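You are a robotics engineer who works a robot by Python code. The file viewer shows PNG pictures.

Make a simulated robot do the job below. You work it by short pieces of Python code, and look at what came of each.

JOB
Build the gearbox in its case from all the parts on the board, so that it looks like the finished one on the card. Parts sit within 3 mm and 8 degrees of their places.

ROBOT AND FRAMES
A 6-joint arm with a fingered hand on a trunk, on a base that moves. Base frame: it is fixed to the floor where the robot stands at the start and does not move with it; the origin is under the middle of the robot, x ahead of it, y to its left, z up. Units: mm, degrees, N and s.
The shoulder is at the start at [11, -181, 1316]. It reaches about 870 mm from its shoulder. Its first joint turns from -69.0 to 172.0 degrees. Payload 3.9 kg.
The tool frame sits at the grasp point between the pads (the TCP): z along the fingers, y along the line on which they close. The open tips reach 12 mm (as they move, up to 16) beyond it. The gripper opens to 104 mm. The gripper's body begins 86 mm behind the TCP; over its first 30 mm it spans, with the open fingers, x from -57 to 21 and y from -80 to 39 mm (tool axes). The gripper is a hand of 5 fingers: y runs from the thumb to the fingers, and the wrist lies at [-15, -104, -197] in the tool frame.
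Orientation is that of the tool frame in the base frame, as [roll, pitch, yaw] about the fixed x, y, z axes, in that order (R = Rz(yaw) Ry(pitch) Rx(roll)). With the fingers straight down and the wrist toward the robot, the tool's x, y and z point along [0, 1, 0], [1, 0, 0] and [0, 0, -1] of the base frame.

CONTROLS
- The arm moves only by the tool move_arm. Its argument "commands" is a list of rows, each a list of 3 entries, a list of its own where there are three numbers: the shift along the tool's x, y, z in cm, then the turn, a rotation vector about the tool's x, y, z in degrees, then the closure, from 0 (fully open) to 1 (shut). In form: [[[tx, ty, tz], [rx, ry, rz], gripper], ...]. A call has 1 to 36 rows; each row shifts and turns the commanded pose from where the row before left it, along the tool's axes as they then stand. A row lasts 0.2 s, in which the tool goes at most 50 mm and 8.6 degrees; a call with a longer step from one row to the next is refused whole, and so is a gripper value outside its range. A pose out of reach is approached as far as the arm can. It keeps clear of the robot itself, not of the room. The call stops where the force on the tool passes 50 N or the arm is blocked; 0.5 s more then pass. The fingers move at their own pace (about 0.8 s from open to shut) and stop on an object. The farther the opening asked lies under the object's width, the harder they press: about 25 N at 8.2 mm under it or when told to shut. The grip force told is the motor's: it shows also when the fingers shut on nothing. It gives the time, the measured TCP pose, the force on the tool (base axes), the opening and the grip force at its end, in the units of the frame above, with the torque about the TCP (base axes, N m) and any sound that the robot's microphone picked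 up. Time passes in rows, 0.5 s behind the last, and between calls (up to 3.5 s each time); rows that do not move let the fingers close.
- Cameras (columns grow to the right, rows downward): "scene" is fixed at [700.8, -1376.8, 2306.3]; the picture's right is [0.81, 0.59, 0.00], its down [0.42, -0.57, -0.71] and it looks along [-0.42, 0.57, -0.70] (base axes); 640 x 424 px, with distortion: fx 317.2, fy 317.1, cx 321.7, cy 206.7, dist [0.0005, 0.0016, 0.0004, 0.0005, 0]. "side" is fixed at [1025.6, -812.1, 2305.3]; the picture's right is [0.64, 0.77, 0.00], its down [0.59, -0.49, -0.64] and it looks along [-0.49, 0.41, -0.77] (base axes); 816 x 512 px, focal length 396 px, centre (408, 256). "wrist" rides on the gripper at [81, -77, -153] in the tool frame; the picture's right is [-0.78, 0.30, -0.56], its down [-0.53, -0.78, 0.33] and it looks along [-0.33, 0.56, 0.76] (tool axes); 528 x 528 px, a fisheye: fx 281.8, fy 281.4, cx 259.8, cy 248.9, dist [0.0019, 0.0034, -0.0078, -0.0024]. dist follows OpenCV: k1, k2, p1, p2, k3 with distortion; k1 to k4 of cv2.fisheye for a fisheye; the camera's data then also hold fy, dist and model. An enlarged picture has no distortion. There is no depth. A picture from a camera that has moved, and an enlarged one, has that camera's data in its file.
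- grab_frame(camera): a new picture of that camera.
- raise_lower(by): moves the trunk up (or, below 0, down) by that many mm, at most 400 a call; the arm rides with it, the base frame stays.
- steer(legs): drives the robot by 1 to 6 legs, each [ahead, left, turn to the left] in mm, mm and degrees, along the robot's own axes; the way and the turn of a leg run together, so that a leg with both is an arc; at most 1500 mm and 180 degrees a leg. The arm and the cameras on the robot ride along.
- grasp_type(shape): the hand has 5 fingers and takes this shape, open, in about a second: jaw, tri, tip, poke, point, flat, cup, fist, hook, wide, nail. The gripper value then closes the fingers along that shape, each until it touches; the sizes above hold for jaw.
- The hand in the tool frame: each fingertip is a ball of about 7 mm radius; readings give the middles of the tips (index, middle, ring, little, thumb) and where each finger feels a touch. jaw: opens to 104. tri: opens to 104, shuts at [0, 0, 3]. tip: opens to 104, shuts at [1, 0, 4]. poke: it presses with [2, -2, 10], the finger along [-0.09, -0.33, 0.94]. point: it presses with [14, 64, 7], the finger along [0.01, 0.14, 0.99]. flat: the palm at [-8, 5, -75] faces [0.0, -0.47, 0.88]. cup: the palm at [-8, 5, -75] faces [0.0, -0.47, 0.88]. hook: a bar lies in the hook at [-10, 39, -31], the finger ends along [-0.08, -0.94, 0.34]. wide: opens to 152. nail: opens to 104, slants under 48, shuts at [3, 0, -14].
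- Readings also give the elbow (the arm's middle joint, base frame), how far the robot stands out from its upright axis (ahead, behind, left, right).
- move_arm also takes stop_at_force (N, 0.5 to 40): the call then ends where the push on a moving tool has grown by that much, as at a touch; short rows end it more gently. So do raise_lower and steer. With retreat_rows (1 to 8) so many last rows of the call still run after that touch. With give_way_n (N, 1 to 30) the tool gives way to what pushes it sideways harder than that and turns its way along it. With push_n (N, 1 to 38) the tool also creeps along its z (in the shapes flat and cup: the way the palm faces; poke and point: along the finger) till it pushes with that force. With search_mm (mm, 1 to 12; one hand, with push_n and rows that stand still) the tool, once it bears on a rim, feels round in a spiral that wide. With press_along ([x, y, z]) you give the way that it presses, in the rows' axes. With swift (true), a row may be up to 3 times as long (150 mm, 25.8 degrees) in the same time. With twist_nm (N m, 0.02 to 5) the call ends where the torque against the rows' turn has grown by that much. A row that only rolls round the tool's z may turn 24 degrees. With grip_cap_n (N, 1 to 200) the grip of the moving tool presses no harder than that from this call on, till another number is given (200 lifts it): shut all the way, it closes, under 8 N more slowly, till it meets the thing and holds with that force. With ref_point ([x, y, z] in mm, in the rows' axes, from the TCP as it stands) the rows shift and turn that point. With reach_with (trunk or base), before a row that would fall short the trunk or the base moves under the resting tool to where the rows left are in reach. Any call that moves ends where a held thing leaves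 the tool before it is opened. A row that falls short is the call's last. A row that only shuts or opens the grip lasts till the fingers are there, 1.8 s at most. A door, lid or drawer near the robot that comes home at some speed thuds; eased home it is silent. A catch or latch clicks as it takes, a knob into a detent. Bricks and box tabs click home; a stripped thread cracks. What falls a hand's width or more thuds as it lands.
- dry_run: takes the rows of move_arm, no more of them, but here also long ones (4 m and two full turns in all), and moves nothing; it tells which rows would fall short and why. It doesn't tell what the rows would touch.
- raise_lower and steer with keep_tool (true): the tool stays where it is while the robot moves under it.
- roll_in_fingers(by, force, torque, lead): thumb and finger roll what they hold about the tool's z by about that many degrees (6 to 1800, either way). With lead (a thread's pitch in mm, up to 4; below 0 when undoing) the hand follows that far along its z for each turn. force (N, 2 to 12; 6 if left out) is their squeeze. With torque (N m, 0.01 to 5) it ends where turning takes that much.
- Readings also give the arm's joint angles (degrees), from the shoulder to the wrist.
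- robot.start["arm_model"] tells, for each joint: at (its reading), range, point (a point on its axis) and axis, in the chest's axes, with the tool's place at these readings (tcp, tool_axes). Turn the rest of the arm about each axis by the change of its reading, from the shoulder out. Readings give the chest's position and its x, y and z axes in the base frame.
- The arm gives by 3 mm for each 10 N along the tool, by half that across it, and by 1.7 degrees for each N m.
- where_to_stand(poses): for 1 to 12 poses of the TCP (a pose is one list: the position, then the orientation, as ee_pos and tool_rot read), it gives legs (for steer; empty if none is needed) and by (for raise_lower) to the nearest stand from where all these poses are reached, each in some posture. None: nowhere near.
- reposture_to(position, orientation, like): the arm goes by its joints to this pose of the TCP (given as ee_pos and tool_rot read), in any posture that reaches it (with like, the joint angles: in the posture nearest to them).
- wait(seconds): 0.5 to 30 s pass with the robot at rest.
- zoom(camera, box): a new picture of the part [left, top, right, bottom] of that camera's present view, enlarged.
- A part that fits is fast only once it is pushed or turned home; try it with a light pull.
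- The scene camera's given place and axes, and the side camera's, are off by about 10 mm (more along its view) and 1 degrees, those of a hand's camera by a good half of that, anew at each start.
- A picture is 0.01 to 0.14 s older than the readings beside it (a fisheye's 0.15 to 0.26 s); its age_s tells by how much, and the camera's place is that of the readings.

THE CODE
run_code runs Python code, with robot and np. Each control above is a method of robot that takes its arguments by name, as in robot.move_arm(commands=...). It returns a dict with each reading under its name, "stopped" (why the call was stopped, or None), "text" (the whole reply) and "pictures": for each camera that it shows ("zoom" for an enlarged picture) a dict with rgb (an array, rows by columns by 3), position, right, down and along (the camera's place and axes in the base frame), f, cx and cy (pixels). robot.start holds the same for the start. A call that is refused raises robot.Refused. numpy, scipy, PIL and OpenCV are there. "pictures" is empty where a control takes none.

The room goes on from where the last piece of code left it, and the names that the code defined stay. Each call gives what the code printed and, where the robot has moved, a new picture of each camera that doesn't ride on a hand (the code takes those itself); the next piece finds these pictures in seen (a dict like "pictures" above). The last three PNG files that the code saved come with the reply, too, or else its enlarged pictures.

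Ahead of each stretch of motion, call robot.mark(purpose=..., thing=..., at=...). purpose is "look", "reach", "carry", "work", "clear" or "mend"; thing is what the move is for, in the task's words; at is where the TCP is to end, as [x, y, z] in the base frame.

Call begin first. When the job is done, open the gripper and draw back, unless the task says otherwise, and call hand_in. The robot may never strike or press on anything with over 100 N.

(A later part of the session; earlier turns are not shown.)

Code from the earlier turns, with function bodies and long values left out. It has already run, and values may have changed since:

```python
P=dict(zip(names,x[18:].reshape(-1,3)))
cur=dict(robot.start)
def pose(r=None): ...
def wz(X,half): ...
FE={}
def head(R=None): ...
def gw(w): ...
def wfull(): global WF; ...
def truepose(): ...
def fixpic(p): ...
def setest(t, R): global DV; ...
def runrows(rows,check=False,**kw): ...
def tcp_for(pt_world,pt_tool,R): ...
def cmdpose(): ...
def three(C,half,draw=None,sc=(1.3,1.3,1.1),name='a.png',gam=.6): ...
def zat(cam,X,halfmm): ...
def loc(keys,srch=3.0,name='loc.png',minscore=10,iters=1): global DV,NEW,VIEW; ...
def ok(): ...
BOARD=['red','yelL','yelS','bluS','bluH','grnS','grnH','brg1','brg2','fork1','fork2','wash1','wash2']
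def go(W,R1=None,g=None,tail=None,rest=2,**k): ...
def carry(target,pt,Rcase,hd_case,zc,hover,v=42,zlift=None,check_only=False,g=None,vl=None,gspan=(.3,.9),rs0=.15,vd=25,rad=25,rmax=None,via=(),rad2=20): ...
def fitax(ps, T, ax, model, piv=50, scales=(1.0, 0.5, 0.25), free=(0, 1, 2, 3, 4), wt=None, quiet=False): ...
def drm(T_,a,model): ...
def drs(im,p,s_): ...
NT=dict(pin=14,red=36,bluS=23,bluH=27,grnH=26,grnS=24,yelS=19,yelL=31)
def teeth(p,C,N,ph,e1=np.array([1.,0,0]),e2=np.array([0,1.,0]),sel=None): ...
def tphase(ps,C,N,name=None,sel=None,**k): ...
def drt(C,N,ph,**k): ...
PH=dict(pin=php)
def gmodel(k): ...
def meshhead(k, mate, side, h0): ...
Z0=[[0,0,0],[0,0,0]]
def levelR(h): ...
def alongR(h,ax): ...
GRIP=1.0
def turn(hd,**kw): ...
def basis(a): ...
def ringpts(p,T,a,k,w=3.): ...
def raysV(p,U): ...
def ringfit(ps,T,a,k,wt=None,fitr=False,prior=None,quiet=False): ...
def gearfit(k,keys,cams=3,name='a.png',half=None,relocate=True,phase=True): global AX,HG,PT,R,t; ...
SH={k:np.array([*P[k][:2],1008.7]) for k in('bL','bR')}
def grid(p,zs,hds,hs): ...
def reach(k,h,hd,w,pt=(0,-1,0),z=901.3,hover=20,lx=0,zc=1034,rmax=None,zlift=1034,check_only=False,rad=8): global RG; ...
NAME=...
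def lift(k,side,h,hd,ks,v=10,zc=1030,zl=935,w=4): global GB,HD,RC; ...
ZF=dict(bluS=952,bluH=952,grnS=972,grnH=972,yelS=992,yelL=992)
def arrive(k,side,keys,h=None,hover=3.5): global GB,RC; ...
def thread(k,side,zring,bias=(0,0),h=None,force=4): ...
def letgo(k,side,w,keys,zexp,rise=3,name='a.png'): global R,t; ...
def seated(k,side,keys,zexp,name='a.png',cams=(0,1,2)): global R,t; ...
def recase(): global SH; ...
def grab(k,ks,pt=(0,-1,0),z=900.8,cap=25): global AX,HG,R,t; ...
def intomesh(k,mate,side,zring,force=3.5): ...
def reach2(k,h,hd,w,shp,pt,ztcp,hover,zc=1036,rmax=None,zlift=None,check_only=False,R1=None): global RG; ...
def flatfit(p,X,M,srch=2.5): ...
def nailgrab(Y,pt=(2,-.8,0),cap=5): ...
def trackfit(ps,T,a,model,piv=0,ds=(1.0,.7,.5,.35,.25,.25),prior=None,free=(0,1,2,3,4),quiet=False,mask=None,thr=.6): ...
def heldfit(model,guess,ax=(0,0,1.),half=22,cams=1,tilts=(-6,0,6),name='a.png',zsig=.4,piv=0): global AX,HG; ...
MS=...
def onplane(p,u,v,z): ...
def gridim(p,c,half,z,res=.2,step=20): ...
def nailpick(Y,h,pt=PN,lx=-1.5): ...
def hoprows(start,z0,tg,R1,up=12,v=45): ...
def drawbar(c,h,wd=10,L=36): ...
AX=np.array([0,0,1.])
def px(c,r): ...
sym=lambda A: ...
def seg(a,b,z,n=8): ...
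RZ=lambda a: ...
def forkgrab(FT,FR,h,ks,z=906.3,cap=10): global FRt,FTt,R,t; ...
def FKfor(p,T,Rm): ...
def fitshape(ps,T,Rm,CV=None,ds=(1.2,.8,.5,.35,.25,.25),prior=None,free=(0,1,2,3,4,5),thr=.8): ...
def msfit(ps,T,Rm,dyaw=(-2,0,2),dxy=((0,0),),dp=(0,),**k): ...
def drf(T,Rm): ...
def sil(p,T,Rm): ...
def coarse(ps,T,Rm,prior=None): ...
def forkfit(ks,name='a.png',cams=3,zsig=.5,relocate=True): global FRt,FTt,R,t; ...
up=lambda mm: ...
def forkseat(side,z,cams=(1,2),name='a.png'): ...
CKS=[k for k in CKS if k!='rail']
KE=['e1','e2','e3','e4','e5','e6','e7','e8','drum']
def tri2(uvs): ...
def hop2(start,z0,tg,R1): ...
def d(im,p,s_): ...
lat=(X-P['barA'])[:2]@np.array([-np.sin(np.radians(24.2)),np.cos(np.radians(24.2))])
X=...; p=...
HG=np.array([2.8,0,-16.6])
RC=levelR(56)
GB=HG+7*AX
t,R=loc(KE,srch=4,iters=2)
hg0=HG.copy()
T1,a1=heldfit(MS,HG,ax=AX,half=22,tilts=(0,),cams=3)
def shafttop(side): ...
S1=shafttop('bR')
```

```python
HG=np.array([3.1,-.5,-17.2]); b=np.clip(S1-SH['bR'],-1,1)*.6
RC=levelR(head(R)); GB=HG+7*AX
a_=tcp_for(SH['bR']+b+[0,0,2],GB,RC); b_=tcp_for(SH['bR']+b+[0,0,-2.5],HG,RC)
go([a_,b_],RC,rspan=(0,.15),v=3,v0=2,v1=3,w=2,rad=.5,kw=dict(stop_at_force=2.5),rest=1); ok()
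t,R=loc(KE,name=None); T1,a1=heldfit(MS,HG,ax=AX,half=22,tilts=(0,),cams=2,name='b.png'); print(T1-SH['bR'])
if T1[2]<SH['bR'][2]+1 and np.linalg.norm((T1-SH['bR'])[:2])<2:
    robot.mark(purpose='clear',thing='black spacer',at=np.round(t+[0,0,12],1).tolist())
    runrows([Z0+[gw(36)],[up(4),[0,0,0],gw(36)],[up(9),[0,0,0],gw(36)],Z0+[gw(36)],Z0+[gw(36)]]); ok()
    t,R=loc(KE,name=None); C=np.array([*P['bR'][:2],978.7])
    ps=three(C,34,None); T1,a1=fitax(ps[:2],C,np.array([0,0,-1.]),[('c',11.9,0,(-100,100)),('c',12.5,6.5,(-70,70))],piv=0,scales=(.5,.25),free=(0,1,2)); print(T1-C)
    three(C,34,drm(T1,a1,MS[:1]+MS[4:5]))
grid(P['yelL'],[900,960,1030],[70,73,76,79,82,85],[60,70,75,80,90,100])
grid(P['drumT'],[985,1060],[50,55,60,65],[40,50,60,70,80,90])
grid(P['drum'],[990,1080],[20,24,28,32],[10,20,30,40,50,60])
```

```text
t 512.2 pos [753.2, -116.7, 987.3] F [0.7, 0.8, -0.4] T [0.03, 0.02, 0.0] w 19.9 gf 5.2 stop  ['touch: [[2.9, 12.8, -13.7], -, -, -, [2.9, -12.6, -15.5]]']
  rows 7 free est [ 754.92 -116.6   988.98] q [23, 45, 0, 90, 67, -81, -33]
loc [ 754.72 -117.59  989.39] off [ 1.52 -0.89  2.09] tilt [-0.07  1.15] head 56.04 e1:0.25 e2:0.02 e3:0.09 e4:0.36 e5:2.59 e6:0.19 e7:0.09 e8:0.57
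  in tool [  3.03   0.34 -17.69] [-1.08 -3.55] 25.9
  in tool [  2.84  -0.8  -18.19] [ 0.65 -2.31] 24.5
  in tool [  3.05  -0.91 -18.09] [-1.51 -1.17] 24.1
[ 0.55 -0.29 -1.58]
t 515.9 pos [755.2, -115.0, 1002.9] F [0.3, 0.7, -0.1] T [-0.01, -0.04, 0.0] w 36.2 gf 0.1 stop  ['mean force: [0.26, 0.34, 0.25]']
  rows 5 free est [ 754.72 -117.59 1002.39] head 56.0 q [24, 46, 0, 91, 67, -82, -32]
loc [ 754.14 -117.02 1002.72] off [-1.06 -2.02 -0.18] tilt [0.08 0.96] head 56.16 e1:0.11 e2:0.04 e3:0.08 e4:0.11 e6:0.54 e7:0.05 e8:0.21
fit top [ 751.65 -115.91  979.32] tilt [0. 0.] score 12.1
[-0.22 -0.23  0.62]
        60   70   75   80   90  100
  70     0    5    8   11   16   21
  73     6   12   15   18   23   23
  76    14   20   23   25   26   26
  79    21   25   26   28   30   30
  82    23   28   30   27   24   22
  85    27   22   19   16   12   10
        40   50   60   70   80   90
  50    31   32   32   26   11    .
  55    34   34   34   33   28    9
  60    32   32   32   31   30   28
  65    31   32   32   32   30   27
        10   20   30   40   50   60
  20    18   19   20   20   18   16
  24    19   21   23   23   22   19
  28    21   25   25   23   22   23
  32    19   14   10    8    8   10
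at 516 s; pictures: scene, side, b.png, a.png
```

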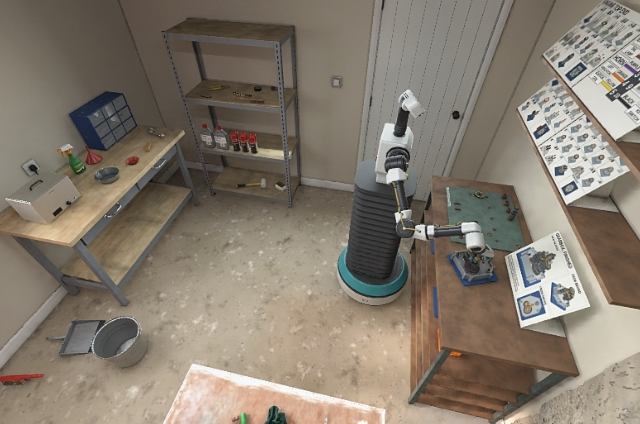

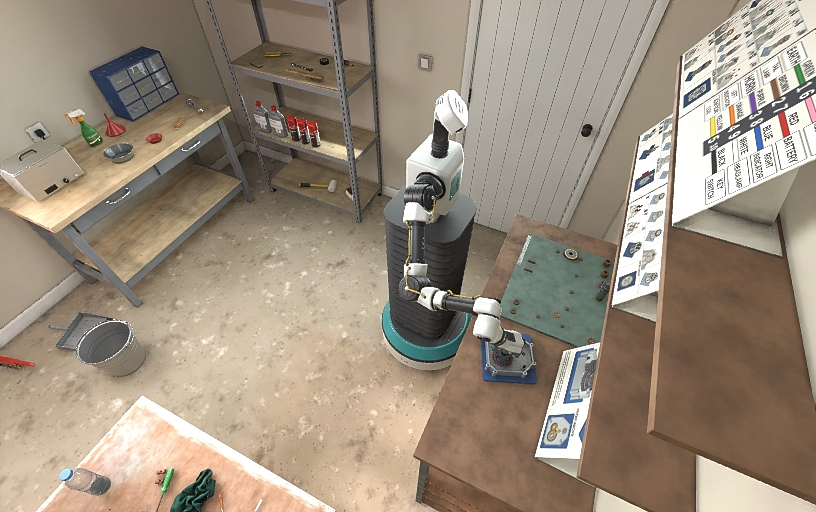

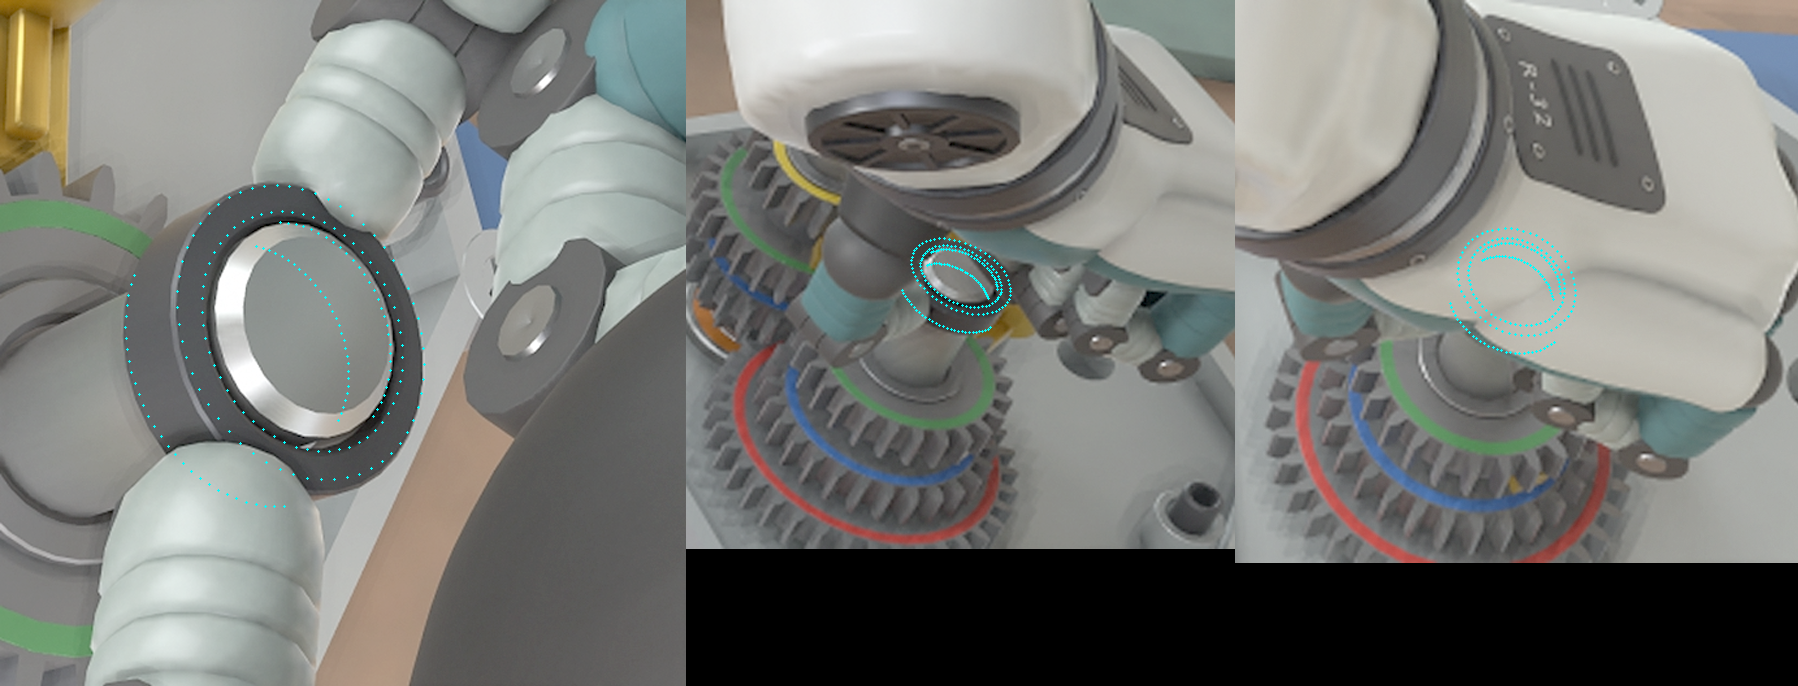

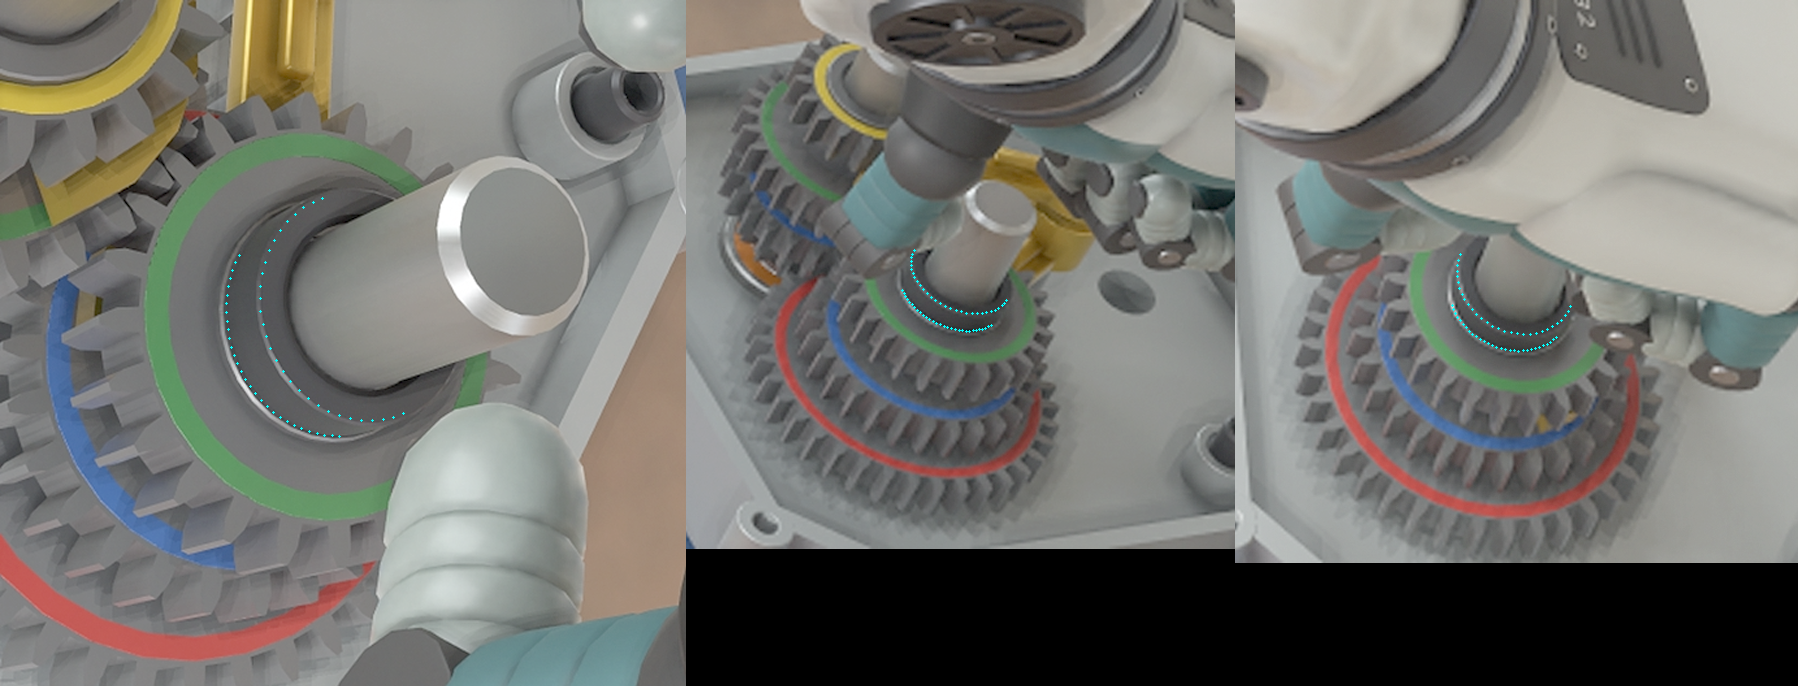

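```python
import inspect
from PIL import Image
a=robot.grab_frame(camera='side')['pictures']['side']['rgb']
Image.fromarray(a).save('side.png')
print({k:np.round(v,1).tolist() for k,v in P.items()})
print(BOARD, KE, CKS, PH, NT, ZF, NAME)
print(cur['text'])
three(np.array([750,-70,970.]),110,None,name='a.png') if False else None
```

```text
{'bL': [715.5, -81.4, 918.7], 'bR': [751.9, -115.7, 918.7], 'bluH': [808.2, 261.6, 902.2], 'bluS': [748.8, 410.4, 902.1], 'brg1': [569.1, 387.8, 901.2], 'brg2': [679.9, 558.0, 901.2], 'd1': [665.0, -82.2, 930.5], 'd2': [827.3, -83.7, 930.5], 'dow1': [613.4, 138.9, 912.4], 'dow2': [633.9, 93.3, 912.4], 'drum': [791.2, -37.3, 918.7], 'drumT': [825.0, 427.0, 995.0], 'e1': [647.4, -65.5, 930.9], 'e2': [705.7, -3.4, 930.9], 'e3': [787.3, 9.0, 930.9], 'e4': [841.9, -42.5, 930.9], 'e5': [845.2, -98.4, 930.9], 'e6': [771.6, -176.8, 930.9], 'e7': [738.6, -179.2, 930.9], 'e8': [646.8, -93.0, 930.9], 'fork1': [499.1, 513.7, 906.3], 'fork2': [666.7, 358.6, 906.3], 'grnH': [599.4, 272.5, 902.2], 'grnS': [897.1, 286.9, 902.1], 'pad1': [553.4, 505.4, 896.4], 'pad2': [649.1, 548.5, 896.4], 'pad3': [692.4, 452.2, 896.4], 'pad4': [733.0, 361.1, 896.4], 'pad5': [717.5, 151.9, 896.4], 'pad6': [771.7, 274.9, 896.4], 'pad7': [808.6, 192.6, 896.4], 'rail': [766.6, -63.5, 918.7], 'railT': [796.8, 488.1, 987.4], 'red': [676.1, 202.7, 902.2], 'shI': [741.5, 612.6, 1002.4], 'shO': [770.2, 548.8, 1002.4], 'sp1': [602.5, 414.4, 896.6], 'sp2': [724.1, 497.2, 896.6], 'wash1': [761.3, 219.8, 891.3], 'wash2': [920.4, 225.7, 891.3], 'yelL': [603.6, 533.3, 902.2], 'yelS': [681.1, 313.8, 902.2], 'sR': [751.9, -115.7, 922.4], 'sL': [715.5, -81.4, 922.4], 'redS': [749.2, -110.6, 937.6], 'barA': [513.9, 362.3, 898.1]}
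['yelL', 'wash1', 'wash2'] ['e1', 'e2', 'e3', 'e4', 'e5', 'e6', 'e7', 'e8', 'drum'] ['e1', 'e2', 'e3', 'e4', 'e5', 'e6', 'e7', 'e8', 'drum'] {'pin': np.float64(11.559999629569472), 'bluS': np.float64(11.903485031922978), 'bluH': np.float64(12.092260756492111), 'grnH': np.float64(12.256884858698015), 'grnS': np.float64(10.441402276725343), 'yelS': np.float64(14.382891957120169)} {'pin': 14, 'red': 36, 'bluS': 23, 'bluH': 27, 'grnH': 26, 'grnS': 24, 'yelS': 19, 'yelL': 31} {'bluS': 952, 'bluH': 952, 'grnS': 972, 'grnH': 972, 'yelS': 992, 'yelL': 992} {'bluS': 'small blue gear', 'bluH': 'long-hubbed blue gear', 'grnS': 'small green gear', 'grnH': 'long-hubbed green gear', 'yelS': 'small yellow gear', 'yelL': 'large yellow gear', 'sp1': 'black spacer', 'sp2': 'black spacer', 'wash1': 'copper washer', 'wash2': 'copper washer', 'fork1': 'fork', 'fork2': 'fork', 'railT': 'rail', 'drumT': 'drum'}
time_s: 515.9
ee_pos: [755.2, -115.0, 1002.9]
tool_rot: [179.0, -0.5, 146.1]
wrist_force: [0.3, 0.7, -0.1]
mean force: [0.26, 0.34, 0.25]
torque: [-0.01, -0.04, 0.0]
gripper_width: 36.2
grasp_force: 0.1
shape: nail
fingertips: [[1.4, 25.8, -13.0], [-9.7, -3.8, -46.5], [-24.9, -6.8, -56.0], [-36.5, -6.7, -62.5], [1.2, -26.2, -15.0]]
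joint angles: [23.5, 45.9, 0.0, 91.4, 67.2, -82.3, -31.5]
elbow: [403.7, -244.9, 1115.5]
joints allow a turn about the tool's z of: [140.0, -50.0]
trunk travel left (down, up): [-417.0, 40.0]
robot x, y, heading: [133.8, 105.9, 20.1]
stands out: [559.0, 319.0, 284.0, 542.0]
chest position: [112.4, 89.1, 1313.3]
chest axes: [[0.938, 0.3466, -0.0059], [-0.3466, 0.938, 0.0037], [0.0068, -0.0015, 1.0]]
at 516 s; pictures: side.png
```

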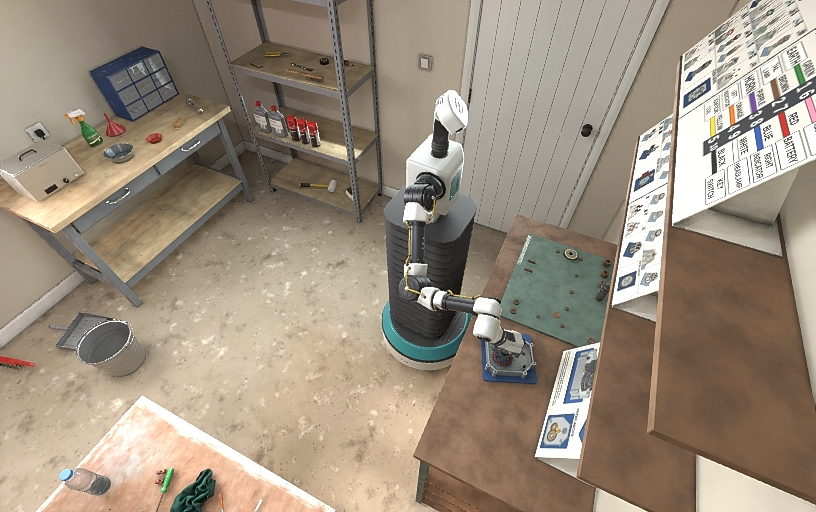

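```python
z=robot.zoom(camera='side',box=[495,225,625,355])['pictures']['zoom']['rgb']; Image.fromarray(z).save('b.png')
z=robot.zoom(camera='side',box=[525,335,615,470])['pictures']['zoom']['rgb']; Image.fromarray(z).save('c.png')
grid(P['yelL'],[901,921,1036],[70,73,76,79,82,85],[60,65,70,75,80,85,90,95,100])
grid(P['bR'],[990,1030],[16,18,20,22,24],[10,14,17,20,23,26,30])
reach2('yelL',80,80,76,'tri',(0,-1),901.3,20,rmax=690,check_only=True)
print(list(FE.keys()))
```

```text
60   65   70   75   80   85   90   95  100
  70     0    2    5    8   11   14   16   19   20
  73     6    9   12   15   18   21   22   22   22
  76    14   17   20   23   24   24   25   25   25
  79    20   22   24   25   27   28   29   30   30
  82    22   25   27   29   27   25   23   22   21
  85    26   24   21   18   15   13   11   10    9
        10   14   17   20   23   26   30
  16    26   27   27   28   28   28   29
  18    27   29   29   30   31   31   31
  20    30   31   30   28   27   27   26
  22    26   25   23   22   21   20   19
  24    19   17   16   14   13   12   11
  up [ 740.14  -85.86 1036.  ] margins [25, 24, 25, 26, 30, 28] [30, 34, 38, 41, 42, 40]
['red', 'yelL', 'yelS', 'bluS', 'bluH', 'grnS', 'grnH', 'brg1', 'brg2', 'bL', 'bR', 'rail', 'drum', 'd1', 'd2', 'e1', 'e2', 'e3', 'e4', 'e5', 'e6', 'e7', 'e8', 'wash1', 'wash2', 'fork1', 'fork2', 'dow1', 'dow2', 'pad5', 'sR', 'sL', 'sp1', 'sp2']
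at 516 s; pictures: scene, side, b.png, c.png
```

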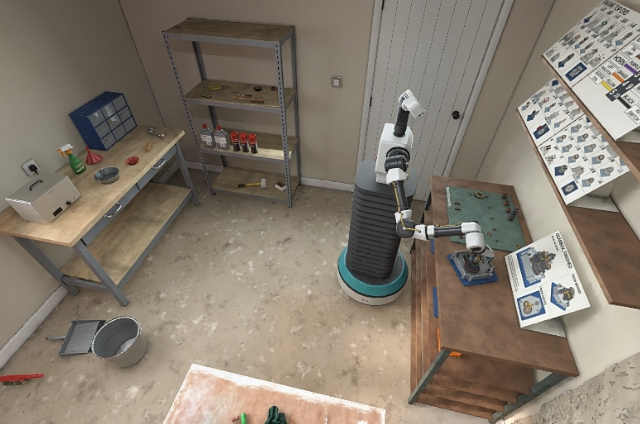

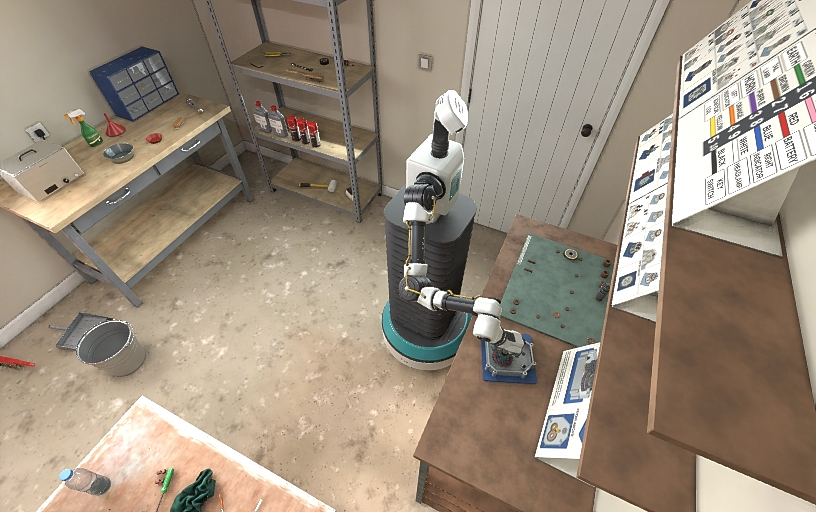

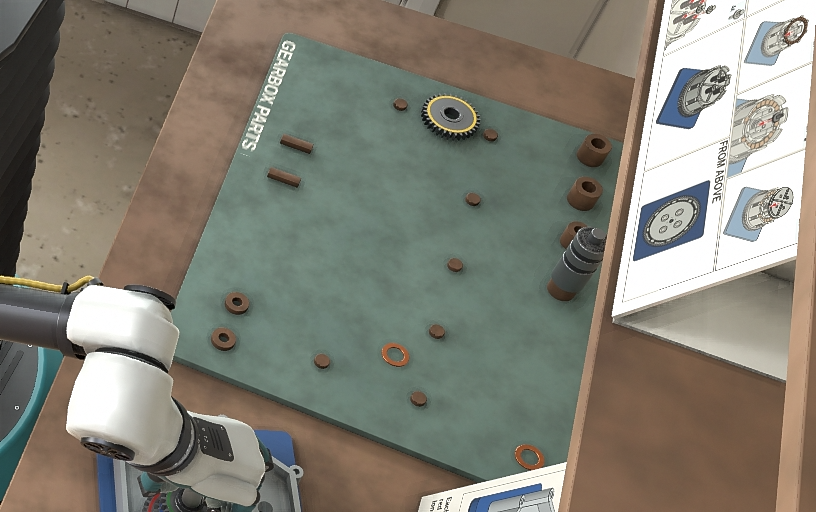

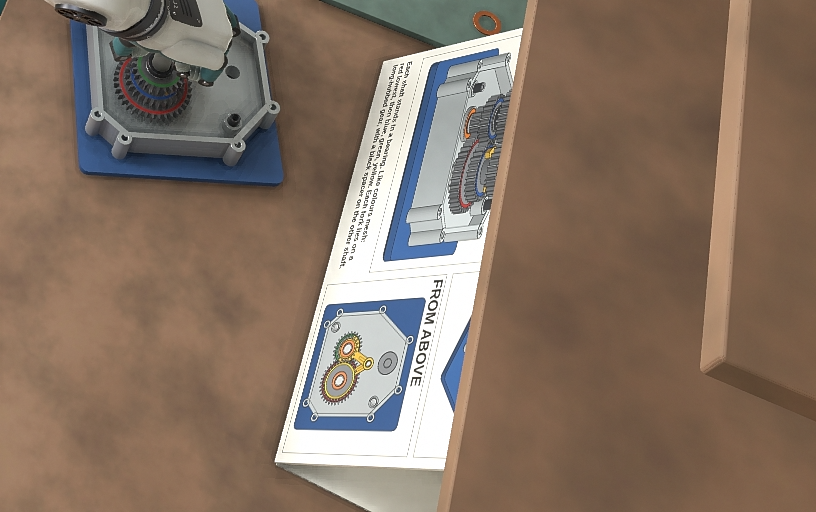

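```python
reach2('yelL',80,80,76,'tri',(0,-1),901.3,20,rmax=690)
ks=['yelL']
wfull()
recase()
seated('yelS','bL',None,990.6,cams=(1,2),name='b.png'); print(PH)
Image.fromarray(robot.grab_frame(camera='wrist')['pictures']['wrist']['rgb']).save('c.png')
print(FE['pad5'],FE['yelL'])
```

```text
up [ 740.14  -85.86 1036.  ] margins [25, 24, 25, 26, 30, 28] [30, 34, 38, 41, 42, 40]
t 517.9 pos [740.2, -85.8, 1036.3] F [-0.5, 0.6, -0.2] T [-0.02, 0.05, 0.04] w 35.9 gf 0.1 stop  []
  rows 7 free est [ 740.14  -85.86 1036.  ] q [19, 38, 0, 110, 35, -88, 12]
shape tri [-0.3, 0.5, 0.2]
t 522.0 pos [600.3, 532.4, 1035.9] F [-0.5, -0.3, -0.3] T [0.01, 0.0, -0.01] w 103.0 gf 0.1 stop  []
  base [133.5, 105.9, 80.6]
t 524.5 pos [603.3, 534.8, 920.8] F [0.4, 0.1, 0.6] T [-0.01, -0.02, 0.0] w 79.9 gf 0.1 stop  ['mean force: [0.01, 0.22, 0.18]']
  rows 9 free est [603.79 534.3  921.3 ] q [12, 30, 0, 99, 28, -72, 5]
case [-4.62 -8.84  1.09] e1:0.5 e2:0.3 e3:0.3 e4:0.8 e5:0.4 e6:0.3 e7:0.5 e8:0.3 drum:0.6 e1:0.5 e2:1.7 e3:0.2 e4:0.7 e5:1.0 e6:0.5 e7:0.2 e8:0.3 drum:0.3
case moved [-0.07  0.59  0.  ]
ring [715.51 -80.46 990.68] tilt [0.12 0.47] n [51, 80] rms 0.11 r 14.44 offs [-0. -0.  0.  0.]
phase yelS 14.13 of 18.95 contrast 1.69 [14.2, 14.2]
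yelS off [0.08 0.33 0.08]
{'pin': np.float64(11.559999629569472), 'bluS': np.float64(11.903485031922978), 'bluH': np.float64(12.092260756492111), 'grnH': np.float64(12.256884858698015), 'grnS': np.float64(10.441402276725343), 'yelS': np.float64(14.131568338723504)}
([(6, 8)], 'rgb') ([(24.2, 29)], 'c')
at 525 s; pictures: scene, side, b.png, c.png
```

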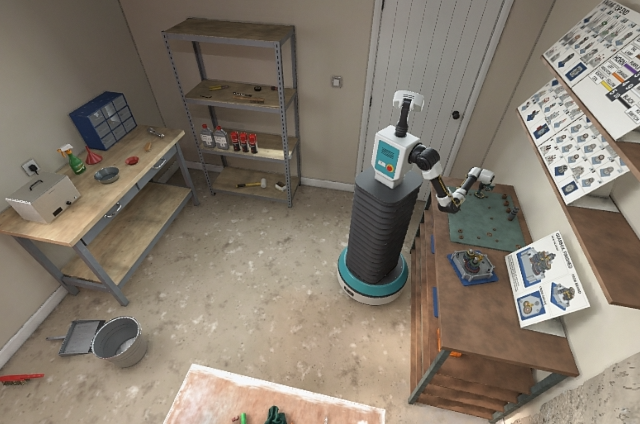

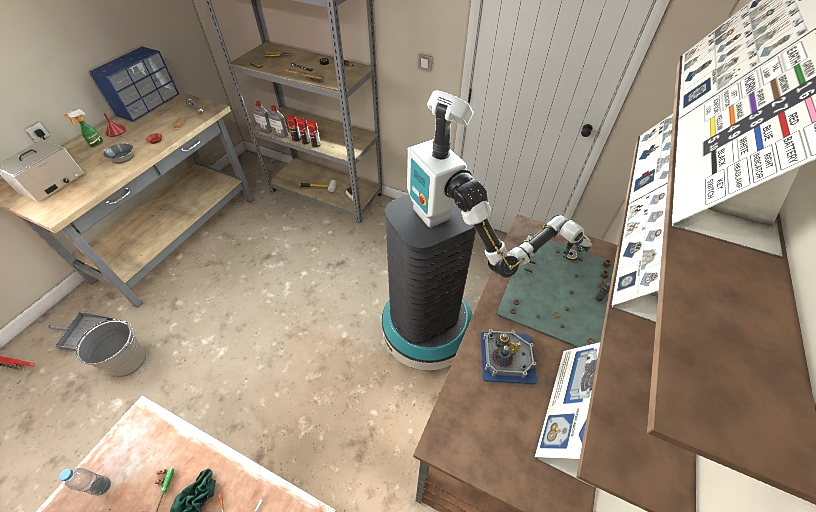

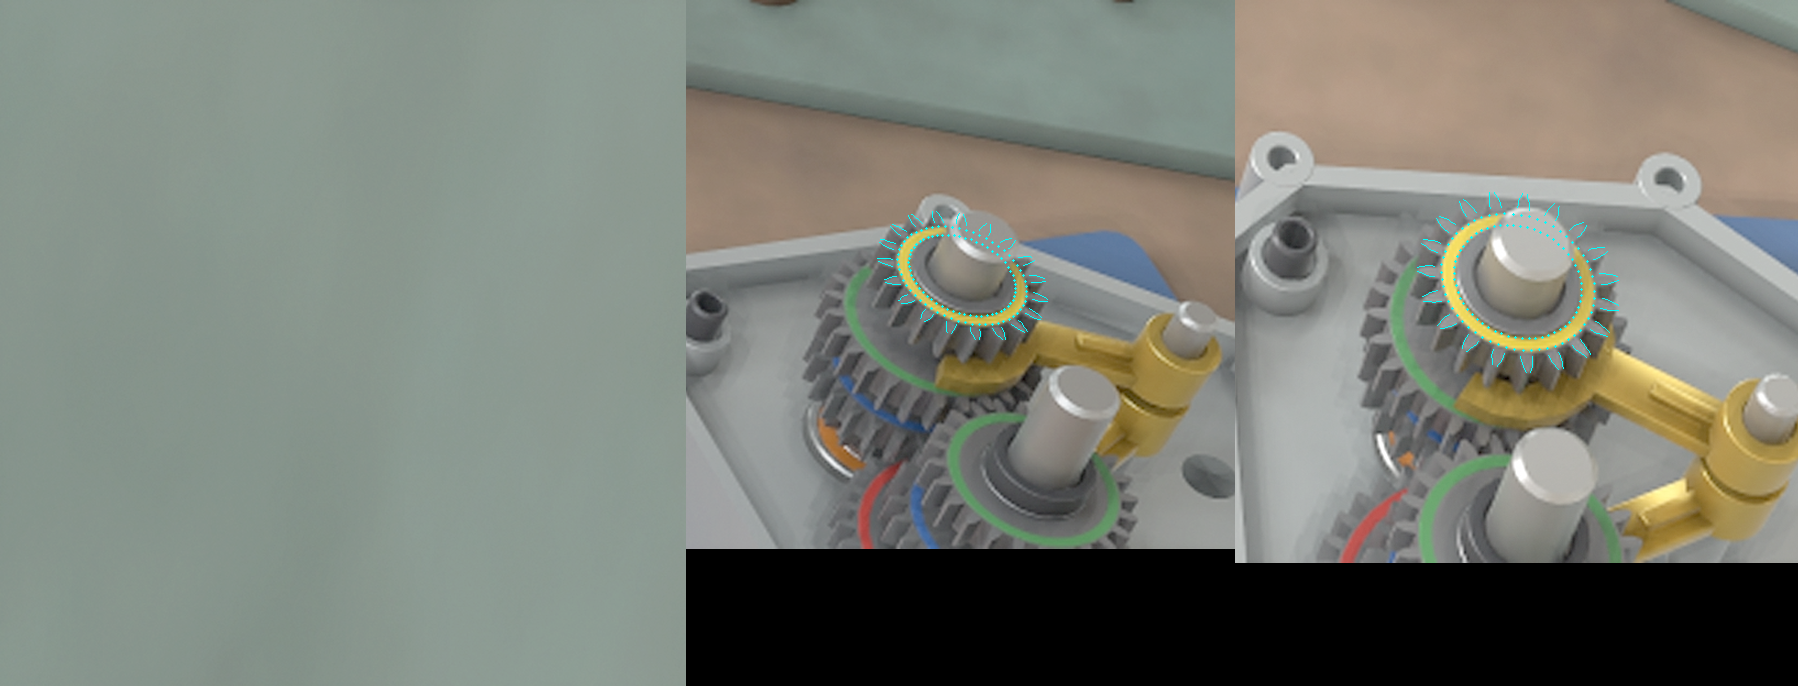

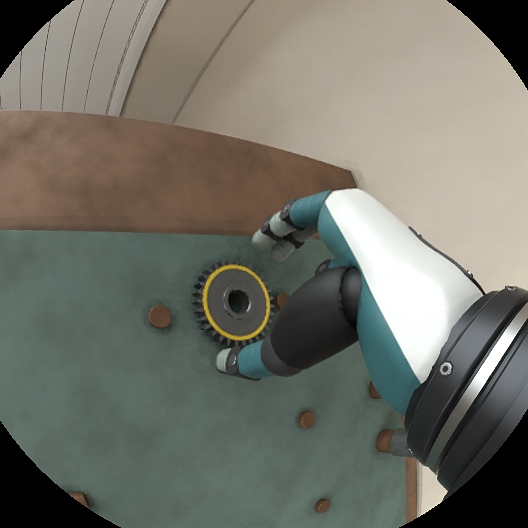

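```python
for k in ['pad1','pad2','pad3','pad4','pad6','pad7']: FE[k]=FE['pad5']
ks=['yelL','pad1','pad3','pad4']
t,R=loc(ks,srch=4,iters=2)
print((P['yelL']-t)@R, cur['fingertips'])
print(meshhead.__doc__, P['rail']-P['bR'], np.degrees(np.arctan2(*(P['rail']-P['bR'])[1::-1])), np.linalg.norm((P['rail']-P['bR'])[:2]))
```

```text
loc [605.53 533.21 920.67] off [ 2.23 -1.59 -0.13] tilt [-0.2  -0.01] head 79.81 yelL:1.13 pad1:0.15 pad4:0.03
[ 1.84 -0.22 18.52] [[8.4, 45.5, 3.8], [-9.3, 44.5, 3.9], [-24.9, -7.3, -55.0], [-37.0, -8.3, -61.6], [0.3, -45.8, 4.0]]
None [14.74 52.12 -0.  ] 74.20786648417881 54.16089766729279
at 525 s; pictures: loc.png
```

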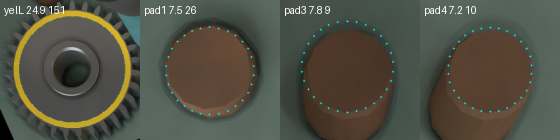

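```python
t,R=loc(['yelL'],srch=4,iters=2,name=None); print((P['yelL']-t)@R)
pg=fixpic(wz(P['yelL'],45)); T1,a1=ringfit([pg,zat('scene',P['yelL'],45),zat('side',P['yelL'],45)],P['yelL'],[0,0,-1.],'yelL'); print(T1-P['yelL'])
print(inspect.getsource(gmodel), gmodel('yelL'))
```

```text
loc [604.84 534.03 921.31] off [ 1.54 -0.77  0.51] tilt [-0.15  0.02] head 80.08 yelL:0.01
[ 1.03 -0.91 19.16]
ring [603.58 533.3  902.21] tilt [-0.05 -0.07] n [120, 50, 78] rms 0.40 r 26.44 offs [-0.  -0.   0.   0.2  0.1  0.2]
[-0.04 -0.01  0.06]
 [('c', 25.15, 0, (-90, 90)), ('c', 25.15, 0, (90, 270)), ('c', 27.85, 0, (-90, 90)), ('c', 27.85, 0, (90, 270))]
at 525 s; pictures: 3830_zoom.png, 3831_zoom.png, 3832_zoom.png
```

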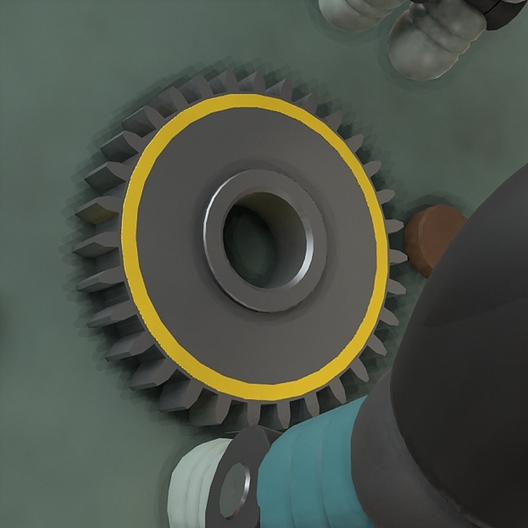

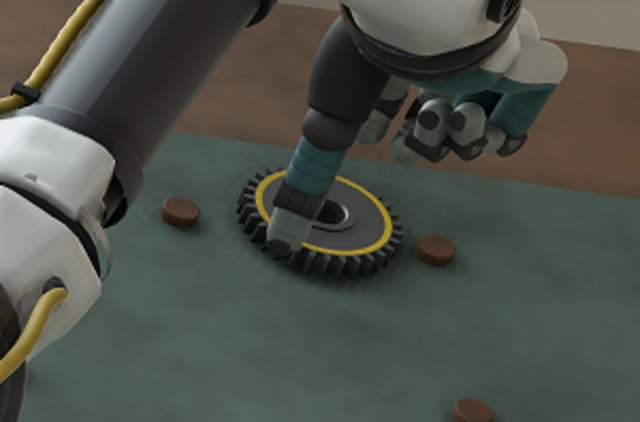

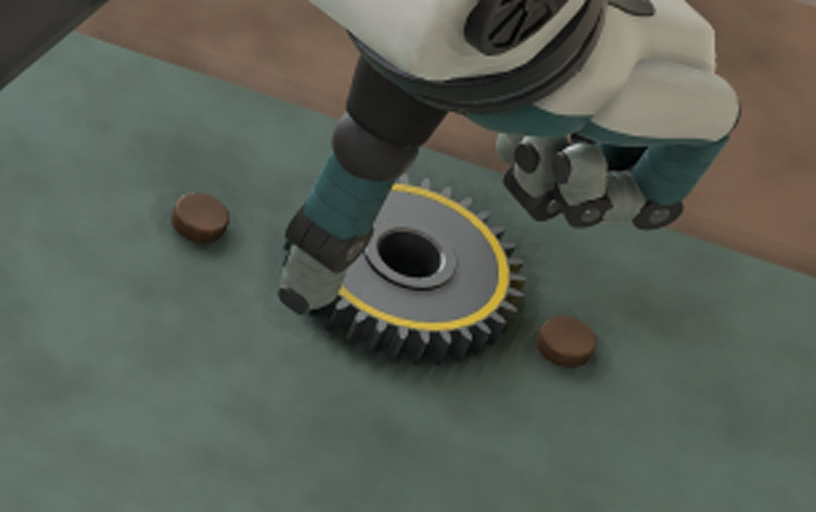

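```python
ks=['yelL']
grab('yelL',ks,cap=24)
print(cur['text'][:400])
```

```text
phase yelL 0.39 of 11.61 contrast 2.48 [0.4]
heading 80.07667768696497 -> 81.67940025945828
t 526.4 pos [602.8, 535.6, 901.4] F [-0.3, -0.9, 2.0] T [-0.06, 0.01, -0.02] w 74.0 gf 3.8 stop  ['mean force: [-0.13, 0.35, 1.63]', 'touch: [-, [-12.7, 42.2, 12.7], -, -, [4.5, -48.8, 11.8]]']
  rows 7 free est [603.69 534.34 900.8 ] q [11, 29, 0, 96, 28, -69, 2]
loc [603.61 535.17 901.69] off [ 0.81 -0.43  0.29] tilt [0.26 0.26] head 81.49 yelL:0.01
gear in tool [-0.28 -1.83 -0.47] [[8.0, 44.8, 4.4], [-9.7, 41.0, 3.7], [-24.8, -7.5, -57.9], [-36.1, -8.6, -64.6], [0.2, -43.2, 3.0]]
t 527.4 pos [602.8, 535.6, 901.1] F [0.0, -0.5, 2.1] T [0.04, 0.0, -0.01] w 52.9 gf 24.1 stop  ['mean force: [0.44, -0.82, 2.17]', 'touch: [[8.5, 32.2, 4.2], [-8.0, 31.7, 3.0], -, -, [-0.1, -33.3, 2.6]]']
  rows 2 NOT free est [603.61 535.17 901.39] head 81.5 q [12, 29, 0, 96, 28, -70, 2]
[[9.2, 35.7, 3.9], [-9.8, 33.4, 3.1], [-24.6, -5.3, -65.4], [-37.5, -5.0, -69.0], [-0.1, -35.5, 2.6]]
loc [602.8 535.6 901.1] off [-0. -0.  0.] tilt [0.11 0.08] head 81.50 
ring [602.02 536.11 901.58] tilt [-0.01 -0.11] n [103, 55, 71] rms 0.51 r 26.44 offs [-0.   0.   0.8 -0.3  0.7 -0.5]
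phase yelL 1.38 of 11.61 contrast 1.83 [1.4]
HG [ 0.85  0.39 -0.48] AX [ 0.09 -0.21] PT 1.17
time_s: 527.4
ee_pos: [602.8, 535.6, 901.1]
tool_rot: [179.9, 0.1, 171.5]
wrist_force: [0.0, -0.5, 2.1]
mean force: [0.44, -0.82, 2.17]
torque: [0.04, 0.0, -0.01]
gripper_width: 52.9
grasp_force: 24.1
shape: tri
fingertips: [[9.2, 35.7, 3.9], [-9.8, 33.4, 3.1], [-24.6, -5.3, -65.4], [-37.5, -5.0, -69.0], [-0.1, -35.5, 2.6]]
touch: [[8.5, 32.2, 4.2], [-8.0, 31.7, 3.0], -, -, [-0.1, -33.3, 2.6]]
joi
at 527 s; pictures: scene, side, a.png
```

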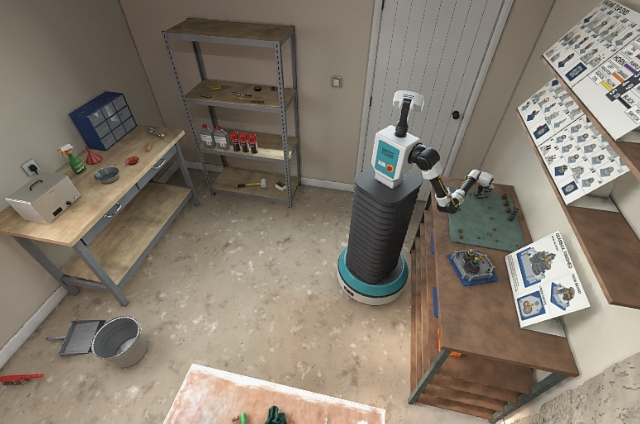

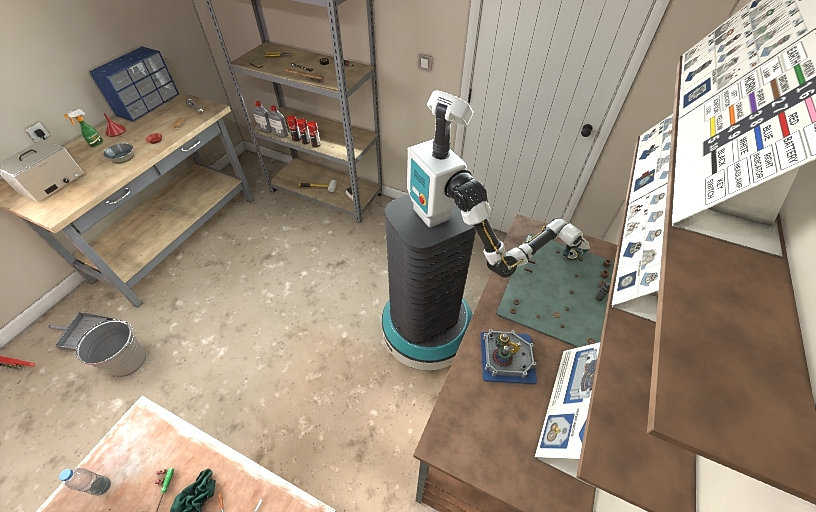

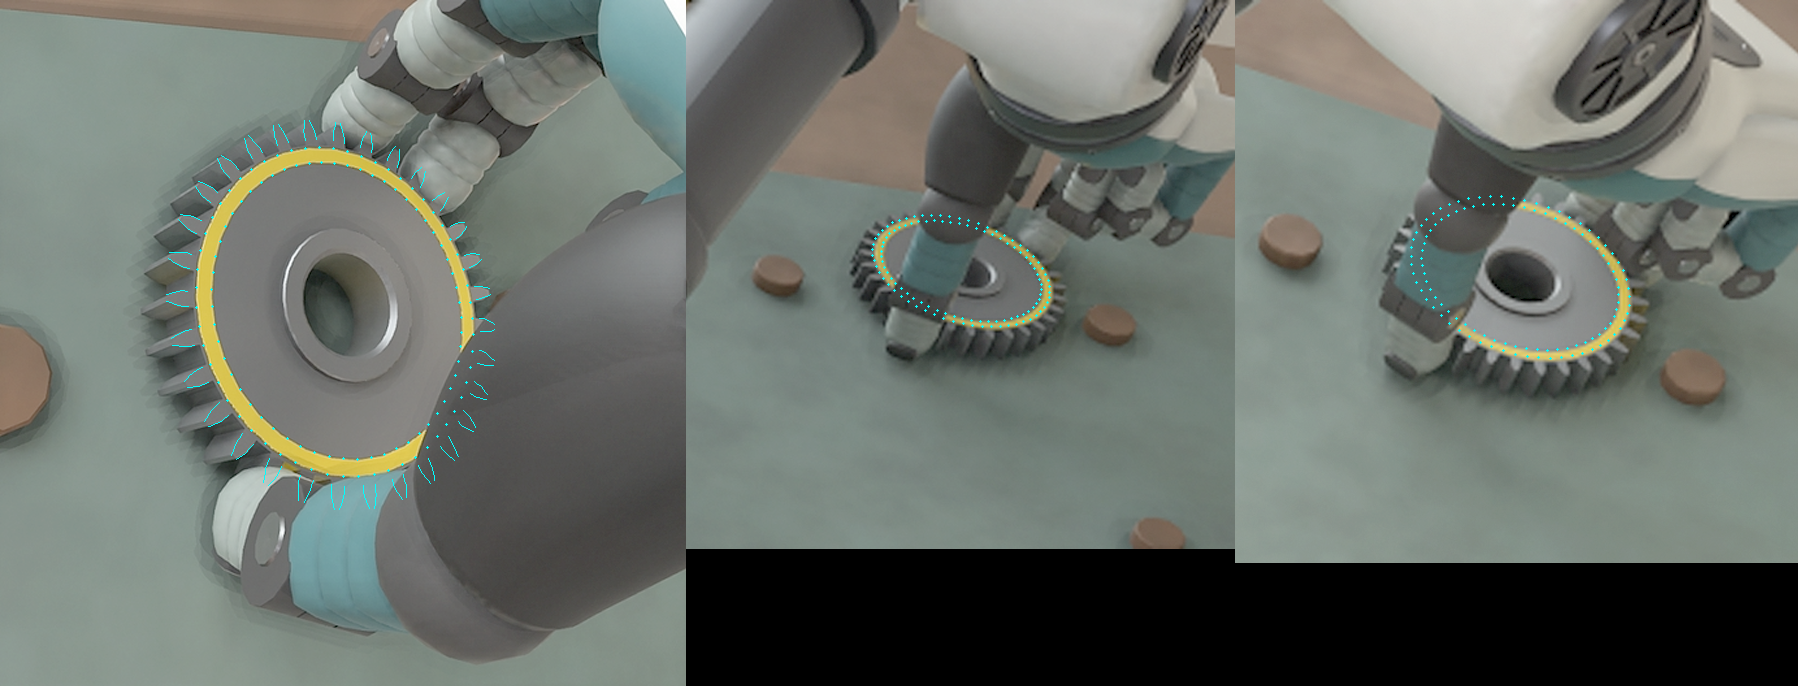

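```python
hm=meshhead('yelL','yelS','R',21); print(hm)
lift('yelL','bR',hm,20,[],v=12)
print(cur['fingertips'])
```

```text
24.817942822411567
[ 630.37  535.63 1030.  ] [40, 38, 34, 30, 28, 27] [28, 29, 30]
t 530.3 pos [630.2, 536.3, 1029.5] F [0.4, 0.3, -2.5] T [-0.04, 0.01, -0.02] w 52.4 gf 23.7 stop  ['mean force: [0.46, 0.01, -2.29]', 'touch: [[7.9, 31.6, 4.2], [-8.0, 32.1, 3.4], -, -, [0.6, -32.5, 3.0]]']
  rows 14 free est [ 630.37  535.63 1030.  ] q [20, 42, 0, 104, 43, -83, 5]
loc [ 630.2  536.3 1029.5] off [-0. -0.  0.] tilt [0.01 0.1 ] head 85.30 
ring [ 629.33  536.34 1029.94] tilt [-0.65 -0.14] n [103, 59, 67] rms 0.57 r 26.44 offs [-0.   0.   1.  -0.2  1.   0.1]
phase yelL 5.41 of 11.61 contrast 1.77 [5.4]
HG [ 0.87 -0.03 -0.44] AX [ 0.64 -0.3 ] PT 1.40
slip [ 0.02 -0.43  0.04]
[[9.2, 35.7, 3.9], [-9.8, 33.4, 3.1], [-24.6, -5.3, -65.4], [-37.5, -5.0, -69.0], [-0.1, -35.5, 2.6]]
at 530 s; pictures: scene, side, a.png
```

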